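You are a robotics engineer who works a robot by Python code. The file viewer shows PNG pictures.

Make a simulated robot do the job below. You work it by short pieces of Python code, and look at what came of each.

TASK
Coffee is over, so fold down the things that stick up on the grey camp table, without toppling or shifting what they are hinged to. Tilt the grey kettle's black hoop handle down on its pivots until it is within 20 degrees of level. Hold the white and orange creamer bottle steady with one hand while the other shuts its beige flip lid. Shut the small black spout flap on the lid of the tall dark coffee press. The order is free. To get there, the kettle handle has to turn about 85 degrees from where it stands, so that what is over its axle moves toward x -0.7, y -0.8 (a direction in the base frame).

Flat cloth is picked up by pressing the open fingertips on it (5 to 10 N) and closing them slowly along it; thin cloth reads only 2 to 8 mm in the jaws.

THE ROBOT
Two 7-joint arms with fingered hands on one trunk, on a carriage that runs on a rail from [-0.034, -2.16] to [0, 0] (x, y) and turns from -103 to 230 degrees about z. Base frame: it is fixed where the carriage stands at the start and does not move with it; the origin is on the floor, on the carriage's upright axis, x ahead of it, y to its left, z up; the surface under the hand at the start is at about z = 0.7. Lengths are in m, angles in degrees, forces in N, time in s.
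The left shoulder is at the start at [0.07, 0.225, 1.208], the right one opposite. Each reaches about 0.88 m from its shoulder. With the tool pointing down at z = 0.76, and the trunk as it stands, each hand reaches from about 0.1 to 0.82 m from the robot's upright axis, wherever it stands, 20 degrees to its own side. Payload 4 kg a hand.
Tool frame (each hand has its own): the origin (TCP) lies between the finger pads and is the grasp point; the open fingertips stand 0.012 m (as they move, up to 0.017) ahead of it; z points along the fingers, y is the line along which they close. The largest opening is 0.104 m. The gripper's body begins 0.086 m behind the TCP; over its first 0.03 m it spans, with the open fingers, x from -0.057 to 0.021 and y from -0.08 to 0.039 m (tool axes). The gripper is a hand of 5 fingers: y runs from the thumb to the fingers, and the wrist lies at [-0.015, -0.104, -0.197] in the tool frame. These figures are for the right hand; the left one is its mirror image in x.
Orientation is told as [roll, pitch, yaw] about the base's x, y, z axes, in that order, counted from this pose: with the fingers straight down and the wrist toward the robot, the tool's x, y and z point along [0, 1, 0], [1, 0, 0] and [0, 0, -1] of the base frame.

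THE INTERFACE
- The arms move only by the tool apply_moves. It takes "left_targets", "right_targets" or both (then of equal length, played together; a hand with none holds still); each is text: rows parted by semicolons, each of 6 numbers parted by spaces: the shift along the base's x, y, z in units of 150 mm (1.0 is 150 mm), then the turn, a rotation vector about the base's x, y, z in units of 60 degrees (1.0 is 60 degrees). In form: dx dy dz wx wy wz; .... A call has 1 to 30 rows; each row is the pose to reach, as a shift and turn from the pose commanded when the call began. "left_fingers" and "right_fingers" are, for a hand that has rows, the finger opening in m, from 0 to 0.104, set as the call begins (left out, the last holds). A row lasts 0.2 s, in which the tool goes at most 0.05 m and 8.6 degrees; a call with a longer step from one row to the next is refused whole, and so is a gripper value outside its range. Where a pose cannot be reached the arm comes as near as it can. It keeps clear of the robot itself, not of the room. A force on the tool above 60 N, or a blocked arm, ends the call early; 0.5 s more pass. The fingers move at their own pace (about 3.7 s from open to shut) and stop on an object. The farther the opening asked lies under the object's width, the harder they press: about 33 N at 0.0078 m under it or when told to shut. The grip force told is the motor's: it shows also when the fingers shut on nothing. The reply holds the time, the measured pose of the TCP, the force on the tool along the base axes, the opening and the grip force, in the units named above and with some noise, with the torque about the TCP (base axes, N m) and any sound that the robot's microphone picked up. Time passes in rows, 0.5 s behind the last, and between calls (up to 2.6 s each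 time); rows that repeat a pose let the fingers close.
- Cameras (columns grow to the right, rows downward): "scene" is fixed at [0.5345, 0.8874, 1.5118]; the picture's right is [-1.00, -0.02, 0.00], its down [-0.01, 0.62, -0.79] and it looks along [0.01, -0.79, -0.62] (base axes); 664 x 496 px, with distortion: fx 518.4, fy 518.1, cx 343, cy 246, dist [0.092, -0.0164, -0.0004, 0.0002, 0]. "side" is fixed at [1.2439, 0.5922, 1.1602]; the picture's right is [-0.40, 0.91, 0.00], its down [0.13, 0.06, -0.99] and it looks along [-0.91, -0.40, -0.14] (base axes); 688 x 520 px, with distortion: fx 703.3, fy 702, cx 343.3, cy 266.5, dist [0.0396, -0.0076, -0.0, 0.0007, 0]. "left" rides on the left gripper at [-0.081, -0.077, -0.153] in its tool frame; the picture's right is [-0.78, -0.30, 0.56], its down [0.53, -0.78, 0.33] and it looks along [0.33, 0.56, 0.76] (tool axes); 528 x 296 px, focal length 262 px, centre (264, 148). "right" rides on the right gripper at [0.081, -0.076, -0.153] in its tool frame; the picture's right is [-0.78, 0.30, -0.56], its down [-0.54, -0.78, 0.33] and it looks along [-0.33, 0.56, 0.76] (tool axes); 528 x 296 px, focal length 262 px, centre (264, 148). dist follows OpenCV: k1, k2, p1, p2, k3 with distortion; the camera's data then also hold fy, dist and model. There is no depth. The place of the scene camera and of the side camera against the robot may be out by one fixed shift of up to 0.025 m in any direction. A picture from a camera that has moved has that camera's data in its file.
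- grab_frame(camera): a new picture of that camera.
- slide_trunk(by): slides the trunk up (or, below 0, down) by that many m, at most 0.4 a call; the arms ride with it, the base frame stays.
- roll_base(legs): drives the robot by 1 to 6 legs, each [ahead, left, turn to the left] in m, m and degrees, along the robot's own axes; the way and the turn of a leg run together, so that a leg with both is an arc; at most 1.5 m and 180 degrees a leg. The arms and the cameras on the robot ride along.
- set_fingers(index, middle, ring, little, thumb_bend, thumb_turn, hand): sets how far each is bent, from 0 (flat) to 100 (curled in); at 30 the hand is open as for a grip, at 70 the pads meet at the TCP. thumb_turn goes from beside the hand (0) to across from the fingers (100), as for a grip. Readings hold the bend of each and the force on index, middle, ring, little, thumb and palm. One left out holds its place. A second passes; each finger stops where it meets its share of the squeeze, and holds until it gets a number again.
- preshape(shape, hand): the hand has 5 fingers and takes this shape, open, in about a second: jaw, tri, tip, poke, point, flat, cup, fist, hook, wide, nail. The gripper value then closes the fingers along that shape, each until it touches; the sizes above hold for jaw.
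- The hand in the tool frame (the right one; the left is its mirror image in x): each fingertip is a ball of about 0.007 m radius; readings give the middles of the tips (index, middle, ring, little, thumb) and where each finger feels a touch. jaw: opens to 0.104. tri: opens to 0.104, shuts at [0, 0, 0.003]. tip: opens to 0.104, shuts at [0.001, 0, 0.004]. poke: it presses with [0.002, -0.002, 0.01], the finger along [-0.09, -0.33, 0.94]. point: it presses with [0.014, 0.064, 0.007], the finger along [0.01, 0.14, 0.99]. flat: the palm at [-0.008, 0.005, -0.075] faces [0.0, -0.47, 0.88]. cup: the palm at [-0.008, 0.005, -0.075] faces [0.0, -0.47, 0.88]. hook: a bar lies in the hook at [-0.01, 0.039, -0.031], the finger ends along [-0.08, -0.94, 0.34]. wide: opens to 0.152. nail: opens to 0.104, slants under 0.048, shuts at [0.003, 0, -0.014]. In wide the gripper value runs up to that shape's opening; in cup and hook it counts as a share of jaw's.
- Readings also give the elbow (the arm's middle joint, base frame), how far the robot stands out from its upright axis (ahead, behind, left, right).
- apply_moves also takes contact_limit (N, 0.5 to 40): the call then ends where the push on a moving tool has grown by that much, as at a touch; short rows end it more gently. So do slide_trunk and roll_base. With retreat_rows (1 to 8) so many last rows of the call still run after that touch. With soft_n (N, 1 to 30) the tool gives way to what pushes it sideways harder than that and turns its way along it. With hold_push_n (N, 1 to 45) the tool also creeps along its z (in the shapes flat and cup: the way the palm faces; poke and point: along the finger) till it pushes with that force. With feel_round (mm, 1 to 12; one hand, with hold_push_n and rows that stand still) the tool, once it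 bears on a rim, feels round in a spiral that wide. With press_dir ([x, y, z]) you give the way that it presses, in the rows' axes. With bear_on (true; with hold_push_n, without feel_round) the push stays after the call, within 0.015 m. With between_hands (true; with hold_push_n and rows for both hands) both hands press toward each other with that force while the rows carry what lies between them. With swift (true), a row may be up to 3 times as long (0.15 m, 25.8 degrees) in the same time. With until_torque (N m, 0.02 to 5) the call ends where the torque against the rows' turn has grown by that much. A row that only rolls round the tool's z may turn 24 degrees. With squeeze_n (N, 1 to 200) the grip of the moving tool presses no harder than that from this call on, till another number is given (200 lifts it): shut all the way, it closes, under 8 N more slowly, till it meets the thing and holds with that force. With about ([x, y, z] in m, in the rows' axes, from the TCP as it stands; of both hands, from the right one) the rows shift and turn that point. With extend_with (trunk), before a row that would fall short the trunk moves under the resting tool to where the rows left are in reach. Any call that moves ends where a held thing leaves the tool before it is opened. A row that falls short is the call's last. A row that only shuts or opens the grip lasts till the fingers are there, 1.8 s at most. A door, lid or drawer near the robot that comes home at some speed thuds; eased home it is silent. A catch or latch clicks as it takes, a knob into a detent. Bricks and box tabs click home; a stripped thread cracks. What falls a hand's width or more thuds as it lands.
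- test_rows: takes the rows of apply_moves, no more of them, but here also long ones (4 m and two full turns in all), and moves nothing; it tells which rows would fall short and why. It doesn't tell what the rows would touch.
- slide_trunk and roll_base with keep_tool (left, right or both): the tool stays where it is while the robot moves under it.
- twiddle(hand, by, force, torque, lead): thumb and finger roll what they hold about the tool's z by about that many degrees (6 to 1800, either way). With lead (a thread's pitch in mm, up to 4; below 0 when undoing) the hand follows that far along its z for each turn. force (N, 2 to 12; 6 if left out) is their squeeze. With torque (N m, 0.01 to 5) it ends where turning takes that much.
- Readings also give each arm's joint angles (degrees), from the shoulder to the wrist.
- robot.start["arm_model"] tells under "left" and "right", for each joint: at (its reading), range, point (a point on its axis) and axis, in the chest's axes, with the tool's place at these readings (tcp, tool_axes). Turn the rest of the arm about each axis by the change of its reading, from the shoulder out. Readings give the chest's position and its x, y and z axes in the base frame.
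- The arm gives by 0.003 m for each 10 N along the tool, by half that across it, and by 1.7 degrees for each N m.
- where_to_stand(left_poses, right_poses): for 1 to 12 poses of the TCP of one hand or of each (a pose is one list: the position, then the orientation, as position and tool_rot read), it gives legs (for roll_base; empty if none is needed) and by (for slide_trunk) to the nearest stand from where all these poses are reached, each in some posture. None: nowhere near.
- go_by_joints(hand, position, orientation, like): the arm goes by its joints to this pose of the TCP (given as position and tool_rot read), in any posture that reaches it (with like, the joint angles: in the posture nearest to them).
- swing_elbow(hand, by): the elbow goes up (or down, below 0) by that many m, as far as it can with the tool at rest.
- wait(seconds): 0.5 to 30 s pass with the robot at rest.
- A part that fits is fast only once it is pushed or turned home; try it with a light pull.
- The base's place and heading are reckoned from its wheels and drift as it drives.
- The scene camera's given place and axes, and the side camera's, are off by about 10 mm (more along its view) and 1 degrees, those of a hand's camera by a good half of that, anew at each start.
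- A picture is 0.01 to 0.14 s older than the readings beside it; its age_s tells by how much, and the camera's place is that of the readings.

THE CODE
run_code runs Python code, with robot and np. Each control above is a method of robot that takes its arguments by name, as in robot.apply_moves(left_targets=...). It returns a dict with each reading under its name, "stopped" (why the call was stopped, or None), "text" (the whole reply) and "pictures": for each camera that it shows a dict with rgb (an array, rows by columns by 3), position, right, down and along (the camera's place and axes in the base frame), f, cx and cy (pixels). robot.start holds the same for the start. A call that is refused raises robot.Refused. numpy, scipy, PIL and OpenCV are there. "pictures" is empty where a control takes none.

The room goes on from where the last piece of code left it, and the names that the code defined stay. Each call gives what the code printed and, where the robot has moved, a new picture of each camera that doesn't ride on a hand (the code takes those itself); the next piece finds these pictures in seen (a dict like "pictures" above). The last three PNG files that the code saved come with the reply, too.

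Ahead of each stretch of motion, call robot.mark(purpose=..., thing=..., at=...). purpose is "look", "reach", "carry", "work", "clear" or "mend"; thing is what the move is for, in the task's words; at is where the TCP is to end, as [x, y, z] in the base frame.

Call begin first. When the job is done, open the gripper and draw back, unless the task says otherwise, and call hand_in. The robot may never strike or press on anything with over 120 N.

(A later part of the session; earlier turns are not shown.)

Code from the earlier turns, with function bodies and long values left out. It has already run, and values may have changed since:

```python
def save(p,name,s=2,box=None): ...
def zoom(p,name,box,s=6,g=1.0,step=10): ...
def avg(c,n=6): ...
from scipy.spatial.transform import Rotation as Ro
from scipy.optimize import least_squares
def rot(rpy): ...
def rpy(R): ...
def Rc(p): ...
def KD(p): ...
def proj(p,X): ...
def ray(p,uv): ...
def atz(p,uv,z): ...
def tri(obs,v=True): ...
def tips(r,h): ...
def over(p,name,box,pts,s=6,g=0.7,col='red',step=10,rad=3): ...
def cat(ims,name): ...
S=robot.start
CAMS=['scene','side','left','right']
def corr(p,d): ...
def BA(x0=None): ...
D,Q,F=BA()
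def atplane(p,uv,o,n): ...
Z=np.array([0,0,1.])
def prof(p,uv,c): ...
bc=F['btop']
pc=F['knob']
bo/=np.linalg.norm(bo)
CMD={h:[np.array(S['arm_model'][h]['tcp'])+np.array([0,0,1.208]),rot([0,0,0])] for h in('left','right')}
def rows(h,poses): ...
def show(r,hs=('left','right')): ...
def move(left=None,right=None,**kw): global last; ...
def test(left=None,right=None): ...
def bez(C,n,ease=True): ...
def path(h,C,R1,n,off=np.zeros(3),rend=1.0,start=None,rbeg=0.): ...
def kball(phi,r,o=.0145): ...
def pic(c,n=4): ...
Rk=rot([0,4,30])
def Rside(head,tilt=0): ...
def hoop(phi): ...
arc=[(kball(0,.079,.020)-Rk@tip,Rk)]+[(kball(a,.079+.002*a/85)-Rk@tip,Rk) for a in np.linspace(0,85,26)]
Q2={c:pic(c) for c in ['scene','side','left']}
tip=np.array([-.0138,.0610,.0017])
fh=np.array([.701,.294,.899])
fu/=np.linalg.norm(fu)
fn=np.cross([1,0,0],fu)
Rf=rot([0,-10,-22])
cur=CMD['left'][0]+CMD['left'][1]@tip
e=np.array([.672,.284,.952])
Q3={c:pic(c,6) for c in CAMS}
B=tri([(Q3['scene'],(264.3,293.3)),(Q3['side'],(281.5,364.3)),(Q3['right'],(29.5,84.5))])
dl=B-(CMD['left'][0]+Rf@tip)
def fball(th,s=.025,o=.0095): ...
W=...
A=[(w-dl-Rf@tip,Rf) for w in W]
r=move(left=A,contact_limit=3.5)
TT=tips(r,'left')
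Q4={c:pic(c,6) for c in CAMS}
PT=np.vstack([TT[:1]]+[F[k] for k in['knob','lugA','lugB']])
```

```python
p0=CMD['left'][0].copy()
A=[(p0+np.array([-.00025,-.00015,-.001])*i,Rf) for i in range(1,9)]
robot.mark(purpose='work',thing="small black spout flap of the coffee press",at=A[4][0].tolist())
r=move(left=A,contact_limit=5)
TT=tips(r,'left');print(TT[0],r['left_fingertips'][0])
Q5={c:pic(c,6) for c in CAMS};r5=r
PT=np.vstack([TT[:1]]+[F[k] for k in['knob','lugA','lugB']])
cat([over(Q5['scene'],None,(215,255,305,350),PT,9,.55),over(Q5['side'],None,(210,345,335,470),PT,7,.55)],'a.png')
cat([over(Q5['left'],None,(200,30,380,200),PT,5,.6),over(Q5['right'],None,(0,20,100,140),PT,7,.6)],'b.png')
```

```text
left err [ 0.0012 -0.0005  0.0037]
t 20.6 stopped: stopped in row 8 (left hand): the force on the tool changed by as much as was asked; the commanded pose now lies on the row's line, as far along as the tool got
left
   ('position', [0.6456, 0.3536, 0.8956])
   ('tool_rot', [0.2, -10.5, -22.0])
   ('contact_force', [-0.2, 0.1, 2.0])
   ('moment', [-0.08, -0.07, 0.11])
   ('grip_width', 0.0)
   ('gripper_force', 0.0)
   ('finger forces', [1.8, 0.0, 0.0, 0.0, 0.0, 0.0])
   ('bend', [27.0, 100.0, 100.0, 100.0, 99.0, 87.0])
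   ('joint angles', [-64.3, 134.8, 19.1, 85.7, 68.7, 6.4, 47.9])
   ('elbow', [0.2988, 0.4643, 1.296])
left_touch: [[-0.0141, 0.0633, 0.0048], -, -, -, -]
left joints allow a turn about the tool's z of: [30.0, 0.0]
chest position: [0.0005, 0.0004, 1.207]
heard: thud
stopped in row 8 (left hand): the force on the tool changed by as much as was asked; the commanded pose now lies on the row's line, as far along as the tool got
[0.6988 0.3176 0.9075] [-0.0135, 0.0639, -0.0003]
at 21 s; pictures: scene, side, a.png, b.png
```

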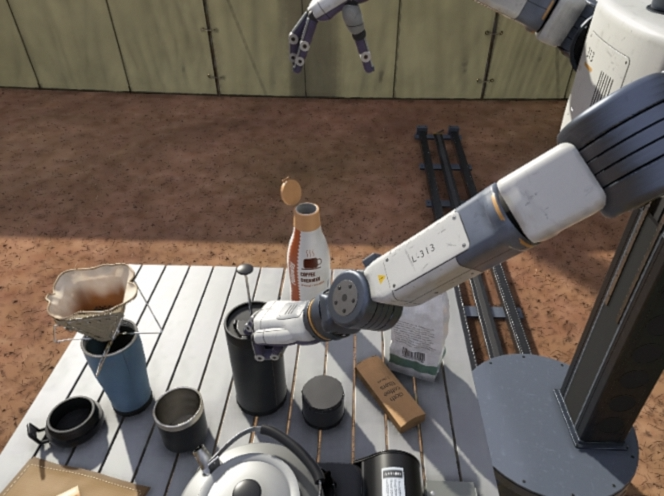

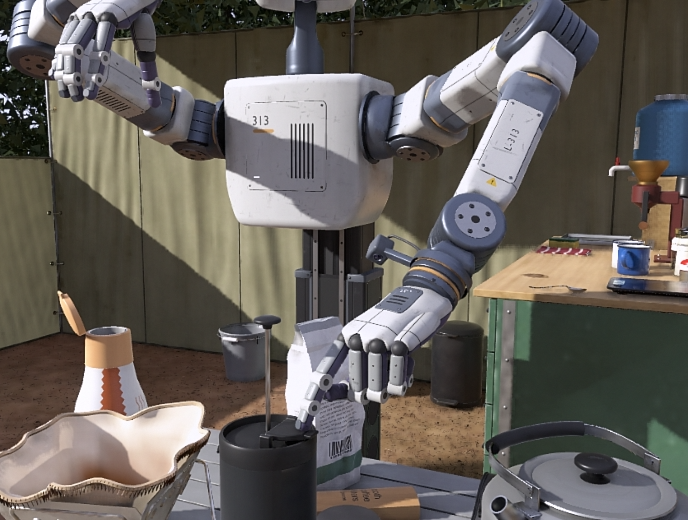

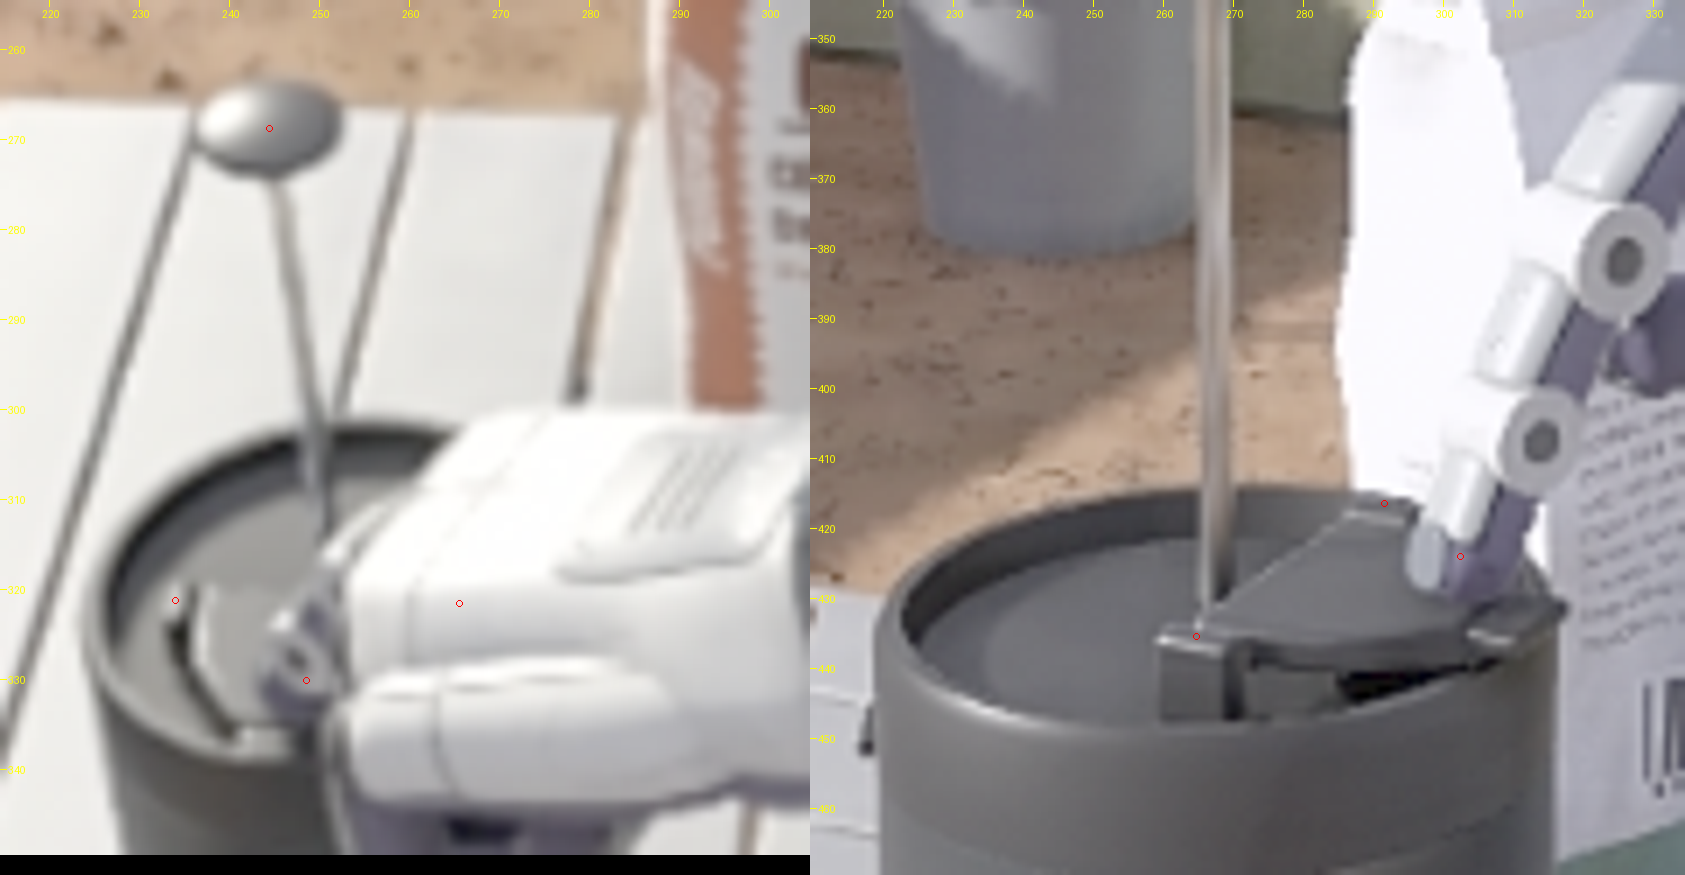

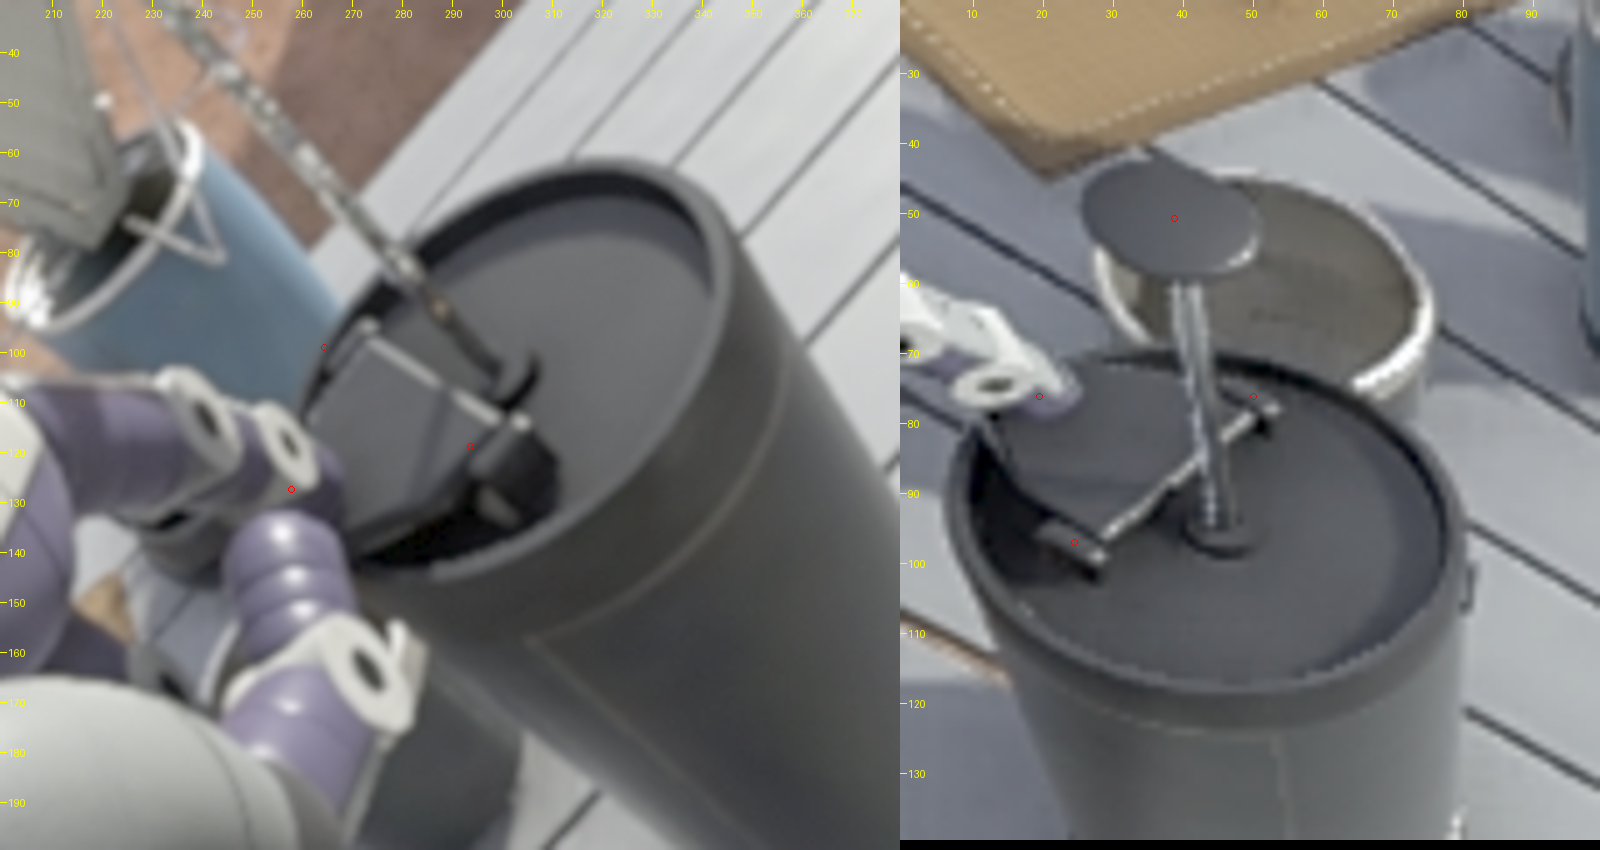

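```python
print('flap tab',atplane(Q5['side'],(312.5,432.5),np.array([.701,0,0]),np.array([1.,0,0])))
Lc=tri([(Q['scene0'],(291.5,192)),(Q['right0'],(201.5,186.5))])
ba=np.cross(Z,bo)
def loc(X):return np.array([(X-bc)@bo,(X-bc)@ba,X[2]])
print('lid centre',loc(Lc),'tab',loc(F['btab']))
for uv in[(85.5,332),(79.5,335)]:print(loc(atplane(Q['side0'],uv,bc,ba)))
print('bottle right',[prof(Q['right0'],uv,bc) for uv in[(150,190),(138,198),(128,210),(175,227),(160,236.5),(148,239.5)]])
bh=bc+bo*.025;bh[2]=.9515
def lidf(th):
    a=np.radians(th);return -bo*np.cos(a)+Z*np.sin(a), bo*np.sin(a)+Z*np.cos(a)
def lidpts(th):
    u,n=lidf(th);t=np.linspace(0,2*np.pi,12,endpoint=False)
    return np.array([bh+u*(.025+.0245*np.cos(a))+ba*.0245*np.sin(a)+n*k for a in t for k in(0,.007)]+[bh+u*.055+n*.006])
cat([over(Q['scene0'],None,(272,168,326,235),lidpts(110),9,0.9),over(Q['side0'],None,(50,280,140,370),lidpts(110),7,0.9),over(Q['right0'],None,(150,160,225,225),lidpts(110),8,0.9)],'a.png')
def bball(th,s=.043,o=.0145):
    u,n=lidf(th);return bh+u*s+n*o
Rb=rot([0,4,-33]);Rr=Rside(72,10)
g=np.array([bc[0],bc[1],.812])+Rr[:,2]*.010;pg=g-Rr[:,2]*.085
N=24
AR=path('right',[np.array([.565,-.16,1.17]),pg+[-.04,-.13,.03],pg],Rr,N,rend=.9)
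tip=np.array([-.0136,.0620,.001])
cur=CMD['left'][0]+CMD['left'][1]@tip
e=bball(110)+bo*.018
AL=path('left',[cur+[-.03,.02,.14],np.array([.58,.30,1.08]),np.array([.66,.03,1.09]),e+bo*.01+[0,0,.12],e],Rb,N,tip,rbeg=.1,rend=.85)
def box(lo,hi,n=7):return np.array(np.meshgrid(*[np.linspace(a,b,n) for a,b in zip(lo,hi)])).reshape(3,-1).T
HR=box([-.058,-.092,-.129],[.023,.094,.005]);HL=np.vstack([box([-.027,-.052,-.129],[.058,.041,-.018]),box([-.022,.03,-.07],[-.004,.069,.007],4)])
t=np.linspace(0,2*np.pi,16,endpoint=False)
BOT=np.vstack([[[bc[0]+rr*np.cos(a),bc[1]+rr*np.sin(a),z] for a in t] for z,rr in[(.72,.045),(.76,.045),(.8,.045),(.84,.044),(.88,.034),(.915,.027),(.952,.025)]]+[lidpts(110)])
ROD=np.array([[pc[0],pc[1],z] for z in np.linspace(.9,1,8)]+[[pc[0]+.0125*np.cos(a),pc[1]+.0125*np.sin(a),1.004] for a in t])
from scipy.spatial.distance import cdist
for (pl,Rl),(pr,Rq) in zip(AL,AR):
    a=pl+HL@Rl.T;b=pr+HR@Rq.T
    print(pl+Rl@tip,pr,np.array([cdist(a,ROD).min(),cdist(a,BOT).min(),cdist(b,BOT).min(),cdist(a,b).min(),b[:,2].min()]))
test(left=AL,right=AR)
print('bag top',tri([(Q3['side'],(296,323)),(Q2['scene'],(397,267))],False))
```

```text
flap tab [0.701 0.329 0.902]
[0.6583 0.0101 0.9756] [array([-0.3, -0.1]), array([-0.1,  0.2])]
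lid centre [0.0353 0.0003 0.9756] tab [ 0.0499 -0.      1.0018]
[0.024  0.     0.9527]
[ 0.0305 -0.      0.95  ]
bottle right [(np.float64(0.0404), np.float64(0.899)), (np.float64(0.0458), np.float64(0.8182)), (np.float64(0.0436), np.float64(0.6797)), (np.float64(0.0389), np.float64(0.9005)), (np.float64(0.0459), np.float64(0.7984)), (np.float64(0.0435), np.float64(0.6857))]
[0.6956 0.3191 0.913 ] [0.5734 0.0121 1.2196] [0.0264 0.2525 0.2134 0.3389 1.2131]
[0.6929 0.3203 0.9237] [0.5729 0.0021 1.2159] [0.0253 0.2562 0.2101 0.3421 1.2071]
[0.6888 0.3214 0.9375] [ 0.5723 -0.0106  1.2101] [0.0271 0.2592 0.2053 0.3465 1.1984]
[0.6832 0.3216 0.954 ] [ 0.5716 -0.0252  1.2017] [0.0266 0.2617 0.1991 0.3518 1.1867]
[0.6758 0.3199 0.9727] [ 0.571  -0.041   1.1904] [0.0273 0.259  0.1916 0.3563 1.1715]
[0.667  0.3145 0.9927] [ 0.5704 -0.0571  1.1757] [0.0292 0.2541 0.1828 0.3593 1.1528]
[0.6576 0.3035 1.0125] [ 0.5699 -0.0727  1.1578] [0.0278 0.2456 0.1728 0.3593 1.1307]
[0.6494 0.2861 1.0302] [ 0.5696 -0.0871  1.137 ] [0.036  0.2327 0.1622 0.3513 1.1057]
[0.6436 0.2633 1.0447] [ 0.5695 -0.0997  1.1135] [0.0504 0.2162 0.1521 0.3391 1.0782]
[0.6407 0.2372 1.0559] [ 0.5698 -0.1102  1.0879] [0.0691 0.1977 0.1419 0.3236 1.0489]
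[0.6402 0.2092 1.0644] [ 0.5703 -0.1184  1.0609] [0.0861 0.1789 0.132  0.3045 1.0186]
[0.6419 0.1803 1.0708] [ 0.5713 -0.1241  1.0329] [0.0947 0.1612 0.1227 0.2836 0.9877]
[0.6452 0.1512 1.0752] [ 0.5726 -0.1273  1.0045] [0.1075 0.1437 0.1168 0.2644 0.9554]
[0.65   0.1225 1.078 ] [ 0.5744 -0.1279  0.9762] [0.1231 0.123  0.1145 0.2479 0.9233]
[0.6558 0.0945 1.0789] [ 0.5766 -0.1259  0.9488] [0.1387 0.1035 0.1125 0.2341 0.8924]
[0.6625 0.0677 1.0778] [ 0.5793 -0.1213  0.9227] [0.1532 0.0868 0.1139 0.2235 0.8632]
[0.6697 0.0427 1.0741] [ 0.5825 -0.1142  0.8985] [0.1653 0.0733 0.1128 0.2154 0.8364]
[0.6769 0.0205 1.0666] [ 0.5861 -0.1048  0.8771] [0.1741 0.0602 0.0992 0.2084 0.8127]
[0.6831 0.0032 1.0538] [ 0.5901 -0.0935  0.8589] [0.1789 0.0472 0.0835 0.1999 0.7927]
[ 0.6869 -0.0067  1.0367] [ 0.5943 -0.0809  0.8447] [0.1794 0.031  0.0684 0.1889 0.7771]
[ 0.6882 -0.0105  1.0198] [ 0.5984 -0.0681  0.8345] [0.1775 0.0145 0.0538 0.176  0.7669]
[ 0.6882 -0.0115  1.0054] [ 0.6021 -0.0564  0.8279] [0.1755 0.0044 0.0411 0.1641 0.7603]
[ 0.6878 -0.0114  0.9943] [ 0.6051 -0.0468  0.8242] [0.1741 0.005  0.0307 0.1541 0.7566]
[ 0.6874 -0.0112  0.9869] [ 0.6071 -0.0402  0.8224] [0.1735 0.0066 0.0238 0.147  0.7548]
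left 24 max step 0.029229907296507516 1.3869174342764585
right 24 max step 0.028607704386984338 5.385770951783685
left hand would fall short: row 12, 13, 14, 15, 16, 17, 18, 19, 20, 21, 22, 23, 24 (row 12: joint 2, 7 at its end (1 is at the shoulder); short by 0.012 m and 1.0 degrees; another posture of the arm reaches the last pose; with extend_with the robot looks for a place from which the rows are in reach)
left fingertips at the last pose, as now bent (base frame): [[0.688, -0.012, 0.987], [0.646, 0.044, 1.05], [0.653, 0.058, 1.054], [0.659, 0.068, 1.059], [0.66, 0.002, 1.016]]
right fingertips at the last pose, as now bent (base frame): [[0.664, -0.055, 0.821], [0.662, -0.056, 0.804], [0.659, -0.061, 0.788], [0.649, -0.08, 0.776], [0.552, -0.02, 0.828]]
bag top [0.4599 0.1888 0.9386]
at 21 s; pictures: scene, side, a.png
```

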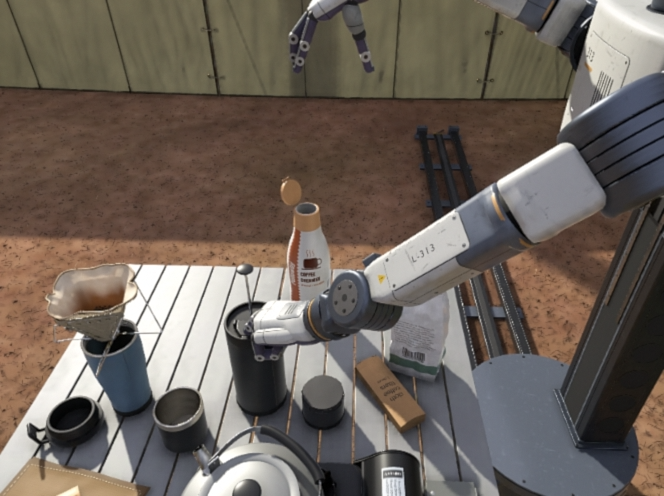

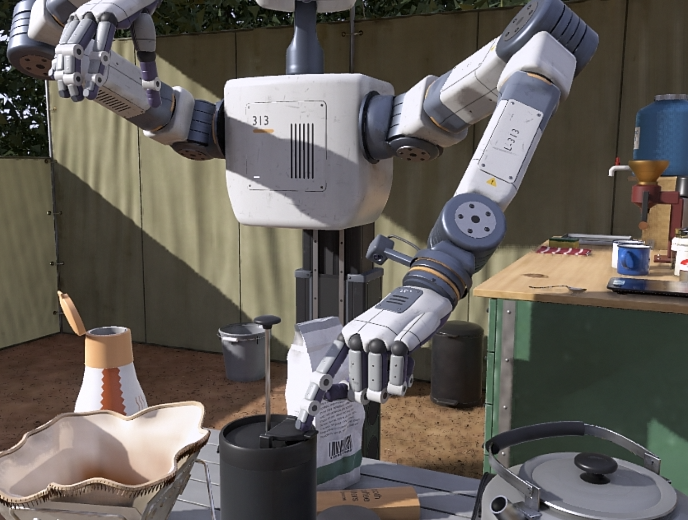

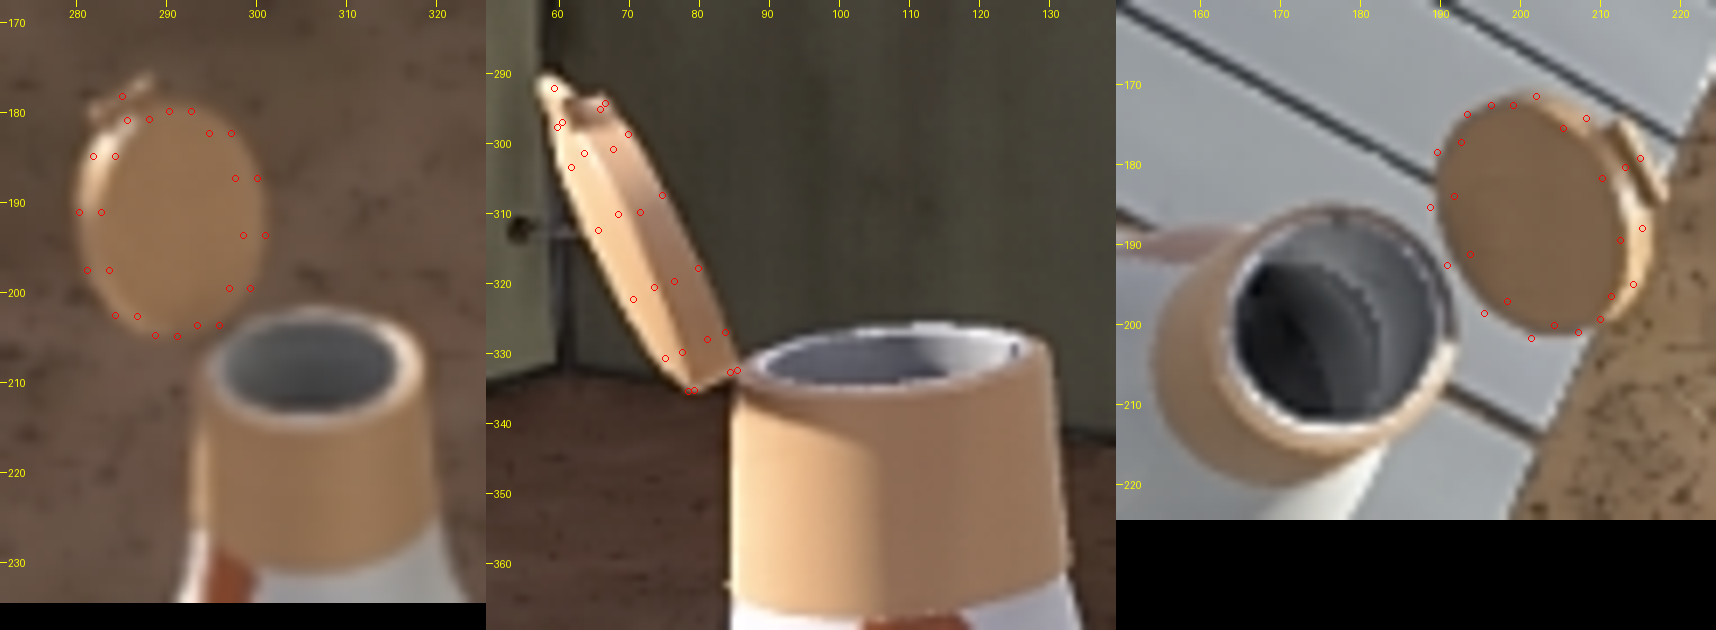

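```python
AM=S['arm_model']
def fk(h,q):
    m=AM[h];R=np.eye(3);t=np.zeros(3);pts=[]
    for i in range(7):
        a=np.array(m['axis'][i]);p=np.array(m['point'][i]);pts.append(R@p+t)
        Ri=Ro.from_rotvec(a/np.linalg.norm(a)*np.radians(q[i]-m['at'][i])).as_matrix()
        t=R@(p-Ri@p)+t;R=R@Ri
    return R@np.array(m['tcp'])+t,R@np.array(m['tool_axes']).T,np.array(pts)
print(fk('left',r5['left_joint angles'])[0]+[0,0,1.207],r5['left_position'])
def planL(Rb,n=20):
    e=bball(111,.046)+bo*.014
    return path('left',[cur+[-.03,.02,.12],np.array([.58,.30,1.04]),np.array([.64,.05,1.06]),e+bo*.005+[0,0,.09],e],Rb,n,tip,rbeg=.1,rend=.8)+[(bball(t)-Rb@tip,Rb) for t in(110,90,70,50,30,10,-10)]
for pt in(0,-8,-15):
    for yw in(-15,-33,-50):
        for rl in(0,-15,15):
            Rb=rot([rl,pt,yw])
            print(rl,pt,yw,robot.test_rows(left_targets=rows('left',planL(Rb)))['text'].split('\n')[0][:170])
```

```text
[0.6459 0.3543 0.896 ] [0.6456, 0.3536, 0.8956]
0 0 -15 left hand would fall short: row 15, 16, 17, 18, 19, 20, 21, 22, 23, 24, 25, 26, 27 (row 15: joint 1, 2 at its end (1 is at the shoulder); short by 0.023 m and 1.0 degrees
-15 0 -15 left hand would fall short: row 10, 11, 12, 13, 14, 15, 16, 17, 18, 19, 20, 21, 22, 23, 24, 25, 26, 27 (row 10: joint 2, 7 at its end (1 is at the shoulder); short by 0.0
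15 0 -15 left hand would fall short: row 14, 15, 16, 17, 18, 19, 20, 21, 22, 23, 24, 25, 26, 27 (row 14: joint 1, 2 at its end (1 is at the shoulder); short by 0.027 m and 2.0 deg
0 0 -33 left hand would fall short: row 10, 11, 12, 13, 14, 15, 16, 17, 18, 19, 20, 21, 22, 23, 24, 25, 26, 27 (row 10: joint 2, 7 at its end (1 is at the shoulder); short by 0.0
-15 0 -33 left hand would fall short: row 13, 14, 15, 16, 17, 18, 19, 20, 21, 22, 23, 24, 25, 26, 27 (row 13: joint 2, 7 at its end (1 is at the shoulder); short by 0.012 m and 1.0
15 0 -33 left hand would fall short: row 15, 16, 17, 18, 19, 20, 21, 22, 23, 24, 25, 26, 27 (row 15: joint 1, 2 at its end (1 is at the shoulder); short by 0.023 m and 1.0 degrees
0 0 -50 left hand would fall short: row 15, 16, 17, 18, 19, 20, 21, 22, 23, 24, 25, 26, 27 (row 15: joint 1, 2, 7 at its end (1 is at the shoulder); short by 0.01 m and 1.0 degre
-15 0 -50 left hand would fall short: row 15, 16, 17, 18, 19, 20, 21, 22, 23, 24, 25, 26, 27 (row 15: joint 1, 2 at its end (1 is at the shoulder); short by 0.024 m and 2.0 degrees
15 0 -50 left hand would fall short: row 11, 12, 13, 14, 15, 16, 17, 18, 19, 20, 21, 22, 23, 24, 25, 26, 27 (row 11: joint 2, 7 at its end (1 is at the shoulder); short by 0.032 m
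0 -8 -15 left hand would fall short: row 15, 16, 17, 18, 19, 20, 21, 22, 23, 24, 25, 26, 27 (row 15: joint 1, 2 at its end (1 is at the shoulder); short by 0.012 m and 0.0 degrees
-15 -8 -15 left hand would fall short: row 16, 17, 18, 19, 20, 21, 22, 23 (row 16: joint 1, 2 at its end (1 is at the shoulder); short by 0.008 m and 0.0 degrees; another posture of
15 -8 -15 left hand would fall short: row 14, 15, 16, 17, 18, 19, 20, 21, 22, 23, 24, 25, 26, 27 (row 14: joint 1, 2 at its end (1 is at the shoulder); short by 0.019 m and 1.0 deg
0 -8 -33 left hand would fall short: row 16, 17, 18, 19, 20, 21, 22, 23 (row 16: joint 1, 2 at its end (1 is at the shoulder); short by 0.011 m and 0.0 degrees; another posture of
-15 -8 -33 left hand would fall short: row 15, 16, 17, 18, 19, 20, 21, 22, 23, 24, 25, 26, 27 (row 15: joint 2, 7 at its end (1 is at the shoulder); short by 0.028 m and 1.0 degrees
15 -8 -33 left hand would fall short: row 15, 16, 17, 18, 19, 20, 21, 22, 23, 24, 25, 26, 27 (row 15: joint 1, 2 at its end (1 is at the shoulder); short by 0.008 m and 0.0 degrees
0 -8 -50 left hand would fall short: row 16, 17, 18, 19, 20, 21, 22, 23, 24, 25, 26, 27 (row 16: joint 1, 2, 7 at its end (1 is at the shoulder); short by 0.013 m and 0.0 degrees;
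-15 -8 -50 left hand would fall short: row 15, 16, 17, 18, 19, 20, 21, 22, 23, 24, 27 (row 15: joint 1, 2 at its end (1 is at the shoulder); short by 0.009 m and 1.0 degrees; anothe
15 -8 -50 left hand would fall short: row 16, 17, 18, 19, 20, 21, 22, 23 (row 16: joint 1, 2 at its end (1 is at the shoulder); short by 0.011 m and 0.0 degrees; another posture of
0 -15 -15 left hand would fall short: row 15, 16, 17, 18, 19, 20, 21, 22, 23, 24, 25, 26, 27 (row 15: joint 1, 2 at its end (1 is at the shoulder); short by 0.008 m and 0.0 degrees
-15 -15 -15 left hand would fall short: row 16, 17, 18, 19, 20, 21, 22, 23, 27 (row 16: joint 1, 2 at its end (1 is at the shoulder); short by 0.005 m and 0.0 degrees; another postur
15 -15 -15 left hand would fall short: row 14, 15, 16, 17, 18, 19, 20, 21, 22, 23, 24, 25, 26, 27 (row 14: joint 1, 2 at its end (1 is at the shoulder); short by 0.016 m and 1.0 deg
0 -15 -33 left hand would fall short: row 17, 18, 19, 20, 21, 22, 23 (row 17: joint 1, 2 at its end (1 is at the shoulder); short by 0.023 m and 0.0 degrees; another posture of the
-15 -15 -33 left hand would fall short: row 16, 17, 18, 19, 20, 21, 22, 23, 24 (row 16: joint 2, 7 at its end (1 is at the shoulder); short by 0.021 m and 0.0 degrees; another postur
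15 -15 -33 left hand would fall short: row 16, 17, 18, 19, 20, 21, 22, 23, 24, 25, 26, 27 (row 16: joint 1, 2 at its end (1 is at the shoulder); short by 0.023 m and 0.0 degrees; an
0 -15 -50 left hand would fall short: row 17, 18, 19, 20, 21, 22, 23 (row 17: joint 1, 2 at its end (1 is at the shoulder); short by 0.023 m and 0.0 degrees; another posture of the
-15 -15 -50 left hand would fall short: row 16, 17, 18, 19, 20, 21, 22, 23, 24, 27 (row 16: joint 1, 2 at its end (1 is at the shoulder); short by 0.024 m and 0.0 degrees; another po
15 -15 -50 left hand would fall short: row 17, 18, 19, 20, 21, 22, 23 (row 17: joint 1, 2 at its end (1 is at the shoulder); short by 0.021 m and 0.0 degrees; another posture of the
at 21 s; pictures: scene, side
```

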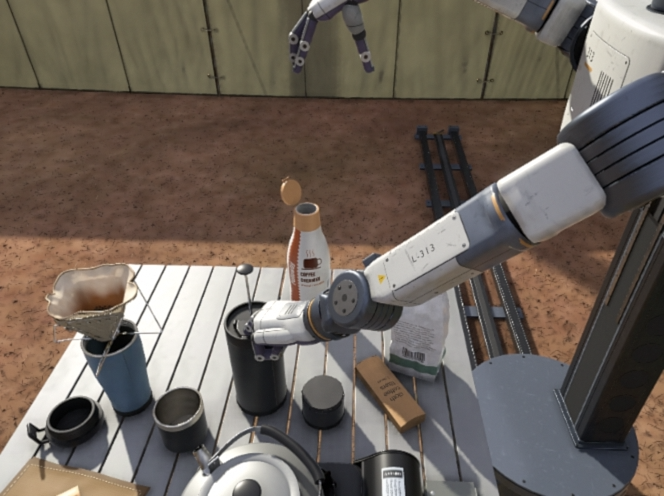

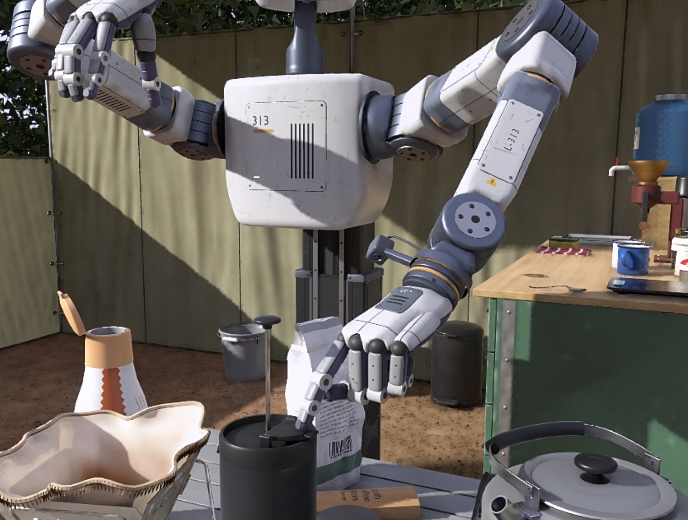

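```python
print('table edge',[atz(Q['scene0'],uv,.70) for uv in[(447,270),(480,395),(506,490),(140,264)]])
lift=np.array([.655,.305,1.065])
A1=path('left',[cur+[-.02,.015,.08],lift],Rf,8,tip)
for sh in(.12,.16,.2):
    o=np.array([.0157*sh,sh,0])
    for Rb in(rot([0,3,-33]),rot([0,3,-20])):
        e=bball(111,.045)+bo*.015+o
        A2=path('left',[e+bo*.005+[0,0,.11],e+[0,0,.07],e],Rb,14,tip,rend=.8,start=A1[-1])
        print(sh,robot.test_rows(left_targets=rows('left',A1+A2+[(bball(t)+o-Rb@tip,Rb) for t in(110,90,70,50,30,10,-10)]))['text'].split('\n')[0][:220])
    for hd in(72,):
        Rr=Rside(hd,10);g=np.array([bc[0],bc[1],.812])+Rr[:,2]*.010+o;pg=g-Rr[:,2]*.085
        AR=path('right',[pg+[-.04,-.12,.04],pg],Rr,20,rend=.9)
        print('  right',robot.test_rows(right_targets=rows('right',AR+[(pg+(g-pg)*k/4,Rr) for k in range(1,6)]))['text'].split('\n')[0][:220])
```

```text
table edge [array([ 0.3049, -0.0906,  0.7   ]), array([0.2969, 0.2721, 0.7   ]), array([0.2924, 0.4481, 0.7   ]), array([ 1.0514, -0.0973,  0.7   ])]
0.12 left hand would fall short: row 16, 17, 18, 19, 20, 21, 22, 23, 24, 25, 26, 27, 28, 29 (row 16: joint 2, 7 at its end (1 is at the shoulder); short by 0.026 m and 2.0 degrees; another posture of the arm reaches the last 
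0.12 left hand would fall short: row 13, 14, 15, 16, 17, 18, 19, 20, 21, 22, 23, 24, 25, 26, 27, 28, 29 (row 13: joint 2, 7 at its end (1 is at the shoulder); short by 0.007 m and 1.0 degrees; another posture of the arm reach
  right right hand would fall short: row 25 (row 25: the arm would meet the robot's body; short by 0.016 m and 0.0 degrees; another posture of the arm reaches the last pose; with extend_with the robot looks for a place from whic
0.16 left hand would fall short: row 17, 18, 19, 20, 21, 22, 23 (row 17: joint 2, 7 at its end (1 is at the shoulder); short by 0.011 m and 1.0 degrees; another posture of the arm reaches the last pose; with extend_with the r
0.16 left hand would fall short: row 14, 15, 16, 17, 18, 19, 20, 21, 22, 23, 24, 25, 26, 27, 28, 29 (row 14: joint 2, 7 at its end (1 is at the shoulder); short by 0.018 m and 1.0 degrees; another posture of the arm reaches t
  right right hand would fall short: row 23, 24, 25 (row 23: the arm would meet the robot's body; short by 0.022 m and 0.0 degrees; the last pose is in reach with the trunk moved by -0.1 m; with extend_with the robot looks for a
0.2 every row is in reach
0.2 left hand would fall short: row 15, 16, 17, 18, 19, 20, 21, 22, 23, 24, 25, 26, 27, 28, 29 (row 15: joint 2, 7 at its end (1 is at the shoulder); short by 0.02 m and 2.0 degrees; another posture of the arm reaches the la
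  right right hand would fall short: row 12, 13, 21, 22, 23, 24, 25 (row 12: joint 5 at its end (1 is at the shoulder); short by 0.005 m and 1.0 degrees; the last pose is in reach with the trunk moved by -0.1 m; with extend_with
at 21 s; pictures: scene, side
```

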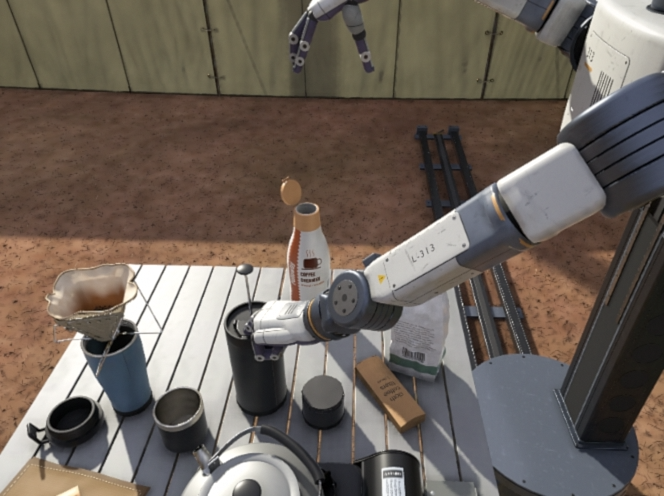

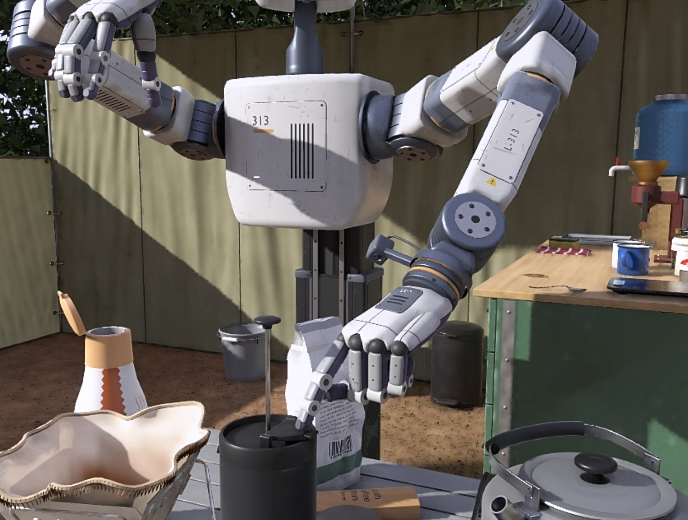

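```python
def short(t):
    t=t.split('\n')[0]
    return 'OK' if t.startswith('every') else t[t.find('('):][:90]
for sh in(.08,.11):
    o=np.array([.0157*sh,sh,0])
    for ang in([0,0,-33],[0,-8,-33],[0,-8,-22],[10,-5,-33],[0,-5,-45],[10,0,-45],[10,0,-22]):
        Rb=rot(ang)
        A1=path('left',[cur+[-.02,.015,.08],lift],Rb,8,tip,rbeg=.1)
        e=bball(111,.045)+bo*.015+o
        A2=path('left',[e+bo*.005+[0,0,.10],e+[0,0,.06],e],Rb,14,tip,rend=.8,start=A1[-1])
        print(sh,ang,short(robot.test_rows(left_targets=rows('left',A1+A2+[(bball(t)+o-Rb@tip,Rb) for t in(110,90,70,50,30,10,-15)]))['text']))
    for hd,tl in((72,10),(80,10),(72,18),(85,18)):
        Rr=Rside(hd,tl);g=np.array([bc[0],bc[1],.812])+Rr[:,2]*.010+o;pg=g-Rr[:,2]*.085
        AR=path('right',[pg+[-.04,-.12,.04],pg],Rr,20,rend=.9)
        print('  right',hd,tl,short(robot.test_rows(right_targets=rows('right',AR+[(pg+(g-pg)*k/4,Rr) for k in range(1,6)]))['text']))
```

```text
0.08 [0, 0, -33] (row 16: joint 2, 7 at its end (1 is at the shoulder); short by 0.02 m and 0.0 degrees; an
0.08 [0, -8, -33] (row 17: joint 2, 7 at its end (1 is at the shoulder); short by 0.03 m and 1.0 degrees; an
0.08 [0, -8, -22] (row 13: joint 2, 7 at its end (1 is at the shoulder); short by 0.008 m and 0.0 degrees; a
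0.08 [10, -5, -33] (row 14: joint 2, 7 at its end (1 is at the shoulder); short by 0.021 m and 1.0 degrees; a
0.08 [0, -5, -45] (row 21: joint 1, 2, 7 at its end (1 is at the shoulder); short by 0.006 m and 0.0 degrees
0.08 [10, 0, -45] (row 17: joint 2, 7 at its end (1 is at the shoulder); short by 0.007 m and 0.0 degrees; a
0.08 [10, 0, -22] (row 9: joint 2, 7 at its end (1 is at the shoulder); short by 0.008 m and 0.0 degrees; an
  right 72 10 OK
  right 80 10 OK
  right 72 18 OK
  right 85 18 OK
0.11 [0, 0, -33] (row 17: joint 2, 7 at its end (1 is at the shoulder); short by 0.026 m and 1.0 degrees; a
0.11 [0, -8, -33] (row 17: joint 2, 7 at its end (1 is at the shoulder); short by 0.013 m and 0.0 degrees; a
0.11 [0, -8, -22] (row 14: joint 2, 7 at its end (1 is at the shoulder); short by 0.025 m and 0.0 degrees; a
0.11 [10, -5, -33] (row 14: joint 2, 7 at its end (1 is at the shoulder); short by 0.012 m and 0.0 degrees; a
0.11 [0, -5, -45] OK
0.11 [10, 0, -45] (row 18: joint 2, 7 at its end (1 is at the shoulder); short by 0.008 m and 0.0 degrees; a
0.11 [10, 0, -22] (row 10: joint 2, 7 at its end (1 is at the shoulder); short by 0.015 m and 1.0 degrees; a
  right 72 10 OK
  right 80 10 OK
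  right 72 18 (row 25: the arm would meet the robot's body; short by 0.022 m and 0.0 degrees; another po
  right 85 18 OK
at 21 s; pictures: scene, side
```

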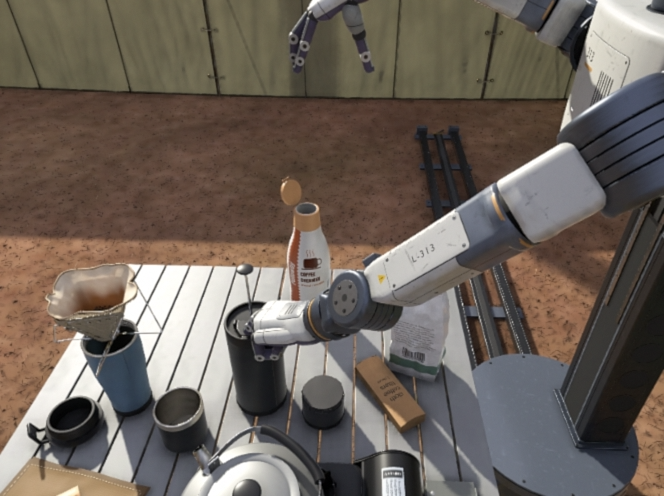

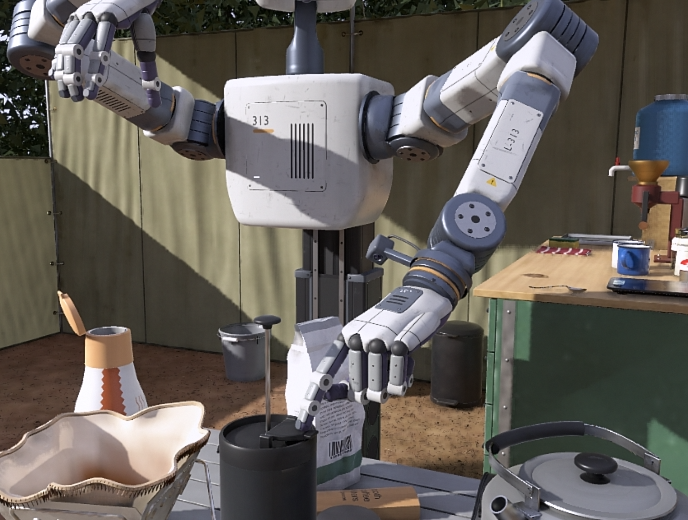

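```python
def ik(h,p,R,q0,chest):
    rg=np.array(AM[h]['range']);q0=np.clip(q0,rg[:,0]+2.5,rg[:,1]-2.5)
    def res(q):
        t,Rr_,_=fk(h,q)
        m=np.minimum(q-rg[:,0],rg[:,1]-q)
        return np.r_[(t+chest-p)*1000,Ro.from_matrix(Rr_@R.T).as_rotvec(degrees=True)*2,(q-q0)*.01,.05*np.maximum(0,12-m)]
    s=least_squares(res,q0,bounds=(rg[:,0]+2,rg[:,1]-2));return s.x,np.linalg.norm(s.fun[:3])
for sh in(.08,.11):
  for ang in([0,-5,-45],[0,-5,-55],[0,0,-60],[-10,0,-55],[0,-8,-65]):
    Rb=rot(ang);o=np.array([.0157*sh,sh,0]);q=np.array(r5['left_joint angles'])
    A1=path('left',[cur+[-.02,.015,.08],lift],Rb,8,tip,rbeg=.1)
    e=bball(111,.045)+bo*.015+o
    A2=path('left',[e+bo*.005+[0,0,.10],e+[0,0,.06],e],Rb,14,tip,rend=.8,start=A1[-1])
    AA=A1+A2+[(bball(t)+o-Rb@tip,Rb) for t in(110,90,70,50,30,10,-15)]
    print(sh,ang,short(robot.test_rows(left_targets=rows('left',AA))['text']))
    for i,(p,R) in enumerate(AA):
        q,er=ik('left',p,R,q,np.array([0,0,1.207]))
        if i in(7,21,28):print('    ',i,np.round(q),round(er,1))
```

```text
0.08 [0, -5, -45] (row 21: joint 1, 2, 7 at its end (1 is at the shoulder); short by 0.006 m and 0.0 degrees
     7 [-43. 136.  15.  80.  -4.  39. 110.] 0.0
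     21 [-64. 145.  43.  92. -59.  13. 170.] 12.7
     28 [-57. 143.  28. 103. -50.   7. 161.] 0.0
0.08 [0, -5, -55] (row 20: joint 1, 2 at its end (1 is at the shoulder); short by 0.02 m and 0.0 degrees; an
     7 [-50. 136.  21.  71.  -3.  51. 101.] 0.0
     21 [-64. 145.  42.  89. -33.  14. 137.] 17.7
     28 [-62. 140.  34.  96. -26.  17. 126.] 0.0
0.08 [0, 0, -60] (row 18: joint 1, 2 at its end (1 is at the shoulder); short by 0.018 m and 0.0 degrees; a
     7 [-54. 136.  30.  64. -14.  59. 106.] 0.0
     21 [-64. 145.  43.  87. -37.  19. 136.] 22.1
     28 [-63. 142.  37.  91. -31.  27. 128.] 0.0
0.08 [-10, 0, -55] (row 17: joint 1, 2 at its end (1 is at the shoulder); short by 0.01 m and 0.0 degrees; an
     7 [-58. 138.  29.  57.  -8.  66. 111.] 0.0
     21 [-64. 145.  42.  86. -26.  21. 136.] 24.0
     28 [-64. 143.  35.  86. -18.  32. 126.] 0.0
0.08 [0, -8, -65] (row 18: joint 1, 2 at its end (1 is at the shoulder); short by 0.01 m and 0.0 degrees; an
     7 [-57. 137.  24.  59.   3.  63.  90.] 0.0
     21 [-64. 145.  39.  87.  -6.  17. 103.] 24.9
     28 [-64. 142.  33.  88.  -1.  27.  95.] 0.0
0.11 [0, -5, -45] OK
     7 [-43. 136.  15.  80.  -4.  39. 110.] 0.0
     21 [-64. 145.  42.  88. -49.  18. 160.] 3.5
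     28 [-58. 137.  30. 102. -49.  11. 155.] 0.0
0.11 [0, -5, -55] (row 22: joint 1, 2 at its end (1 is at the shoulder); short by 0.009 m and 0.0 degrees; a
     7 [-50. 136.  21.  71.  -3.  51. 101.] 0.0
     21 [-64. 145.  40.  85. -24.  20. 128.] 9.5
     28 [-60. 138.  31.  94. -17.  20. 116.] 0.0
0.11 [0, 0, -60] (row 19: joint 1, 2 at its end (1 is at the shoulder); short by 0.021 m and 0.0 degrees; a
     7 [-54. 136.  30.  64. -14.  59. 106.] 0.0
     21 [-64. 145.  42.  83. -30.  25. 129.] 14.5
     28 [-61. 140.  34.  90. -25.  29. 121.] 0.0
0.11 [-10, 0, -55] (row 18: joint 1, 2 at its end (1 is at the shoulder); short by 0.022 m and 0.0 degrees; a
     7 [-58. 138.  29.  57.  -8.  66. 111.] 0.0
     21 [-64. 145.  40.  82. -21.  27. 130.] 17.0
     28 [-63. 142.  33.  85. -14.  35. 120.] 0.0
0.11 [0, -8, -65] (row 19: joint 1, 2 at its end (1 is at the shoulder); short by 0.017 m and 0.0 degrees; a
     7 [-57. 137.  24.  59.   3.  63.  90.] 0.0
     21 [-64. 145.  37.  83.  -3.  22. 100.] 17.0
     28 [-63. 140.  30.  86.   2.  31.  90.] 0.0
at 21 s; pictures: scene, side
```

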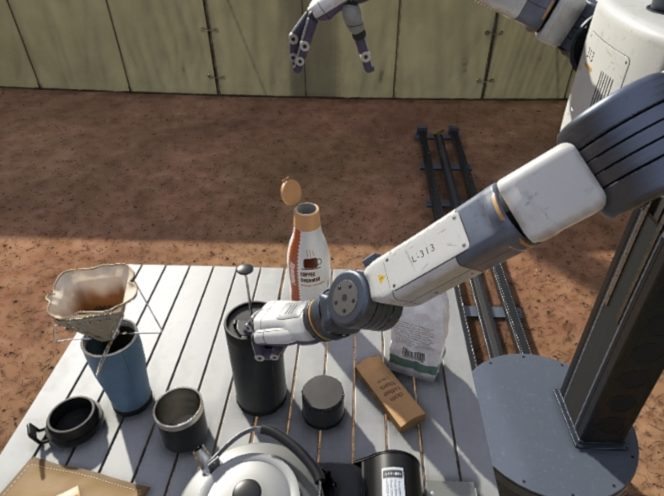

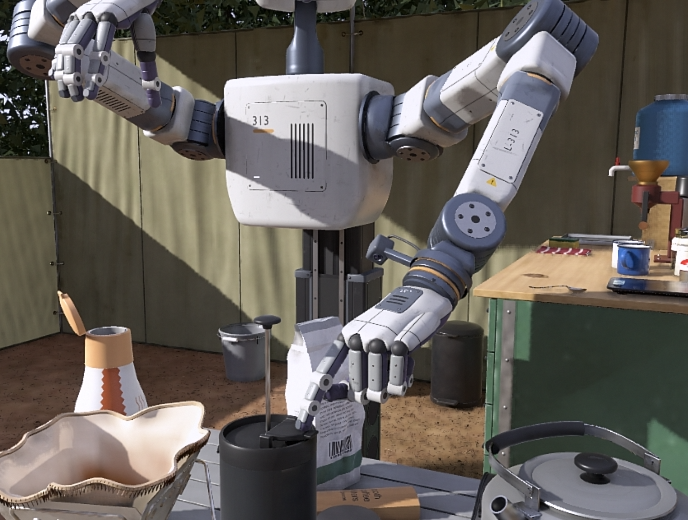

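```python
for sh in(.14,.16,.18):
  o=np.array([.0157*sh,sh,0])
  for ang in([0,-6,-42],[0,-6,-48]):
    Rb=rot(ang);q=np.array(r5['left_joint angles'])
    A1=path('left',[cur+[-.02,.015,.08],lift],Rb,8,tip,rbeg=.1)
    e=bball(111,.045)+bo*.015+o
    A2=path('left',[e+bo*.005+[0,0,.10],e+[0,0,.06],e],Rb,14,tip,rend=.8,start=A1[-1])
    AA=A1+A2+[(bball(t)+o-Rb@tip,Rb) for t in(110,90,70,50,30,10,-15)]
    print(sh,ang,short(robot.test_rows(left_targets=rows('left',AA))['text']))
    for i,(p,R) in enumerate(AA):
        q,er=ik('left',p,R,q,np.array([0,0,1.207]))
        if i in(21,28):print('    ',i,np.round(q),round(er,1))
  for hd,tl in((80,10),(88,10),(88,16),(96,12)):
        Rr=Rside(hd,tl);g=np.array([bc[0],bc[1],.818])+Rr[:,2]*.010+o;pg=g-Rr[:,2]*.085
        AR=path('right',[pg+[-.01,-.09,.06],pg],Rr,20,rend=.9)+[(pg+(g-pg)*k/4,Rr) for k in range(1,6)]
        q=np.array(S['right_joint angles'])
        for p,R in AR[:-1]:q,er=ik('right',p,R,q,np.array([0,0,1.207]))
        print('  right',hd,tl,short(robot.test_rows(right_targets=rows('right',AR))['text']),np.round(q),round(er,1))
```

```text
0.14 [0, -6, -42] OK
     21 [-63. 143.  39.  88. -45.  18. 157.] 0.0
     28 [-56. 134.  27. 103. -48.  10. 153.] 0.0
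0.14 [0, -6, -48] OK
     21 [-64. 144.  39.  83. -28.  22. 135.] 0.0
     28 [-57. 134.  27.  98. -21.  15. 122.] 0.0
  right 80 10 OK [  33.   -2.  -54.   53. -152.   -3.  -92.] 0.0
  right 88 10 OK [  46.    3.  -79.   48. -138.  -13.  -82.] 0.0
  right 88 16 OK [  47.    4.  -78.   53. -136.   -3.  -84.] 0.0
  right 96 12 OK [  34.   -6.  -36.   48.  -90.   26. -170.] 2.5
0.16 [0, -6, -42] OK
     21 [-62. 142.  37.  87. -38.  18. 149.] 0.0
     28 [-56. 131.  27. 101. -41.  12. 144.] 0.0
0.16 [0, -6, -48] OK
     21 [-63. 143.  37.  82. -23.  24. 129.] 0.0
     28 [-56. 133.  26.  97. -18.  17. 117.] 0.0
  right 80 10 OK [  34.   -5.  -53.   50. -152.   -4.  -93.] 0.0
  right 88 10 OK [  46.   -1.  -78.   44. -142.  -13.  -80.] 0.0
  right 88 16 OK [  47.    1.  -77.   49. -140.   -3.  -81.] 0.0
  right 96 12 OK [  35.   -8.  -38.   46.  -90.   24. -170.] 2.9
0.18 [0, -6, -42] OK
     21 [-61. 141.  35.  86. -32.  19. 141.] 0.0
     28 [-55. 129.  26. 100. -34.  14. 136.] 0.0
0.18 [0, -6, -48] OK
     21 [-62. 142.  35.  81. -18.  25. 124.] 0.0
     28 [-56. 131.  25.  95. -16.  19. 114.] 0.0
  right 80 10 OK [  35.   -9.  -53.   45. -152.   -5.  -95.] 0.0
  right 88 10 OK [  46.   -5.  -77.   40. -145.  -13.  -77.] 0.0
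  right 88 16 OK [  47.   -3.  -77.   45. -143.   -4.  -79.] 0.0
  right 96 12 OK [  37.  -11.  -39.   42.  -90.   22. -170.] 3.4
at 21 s; pictures: scene, side
```

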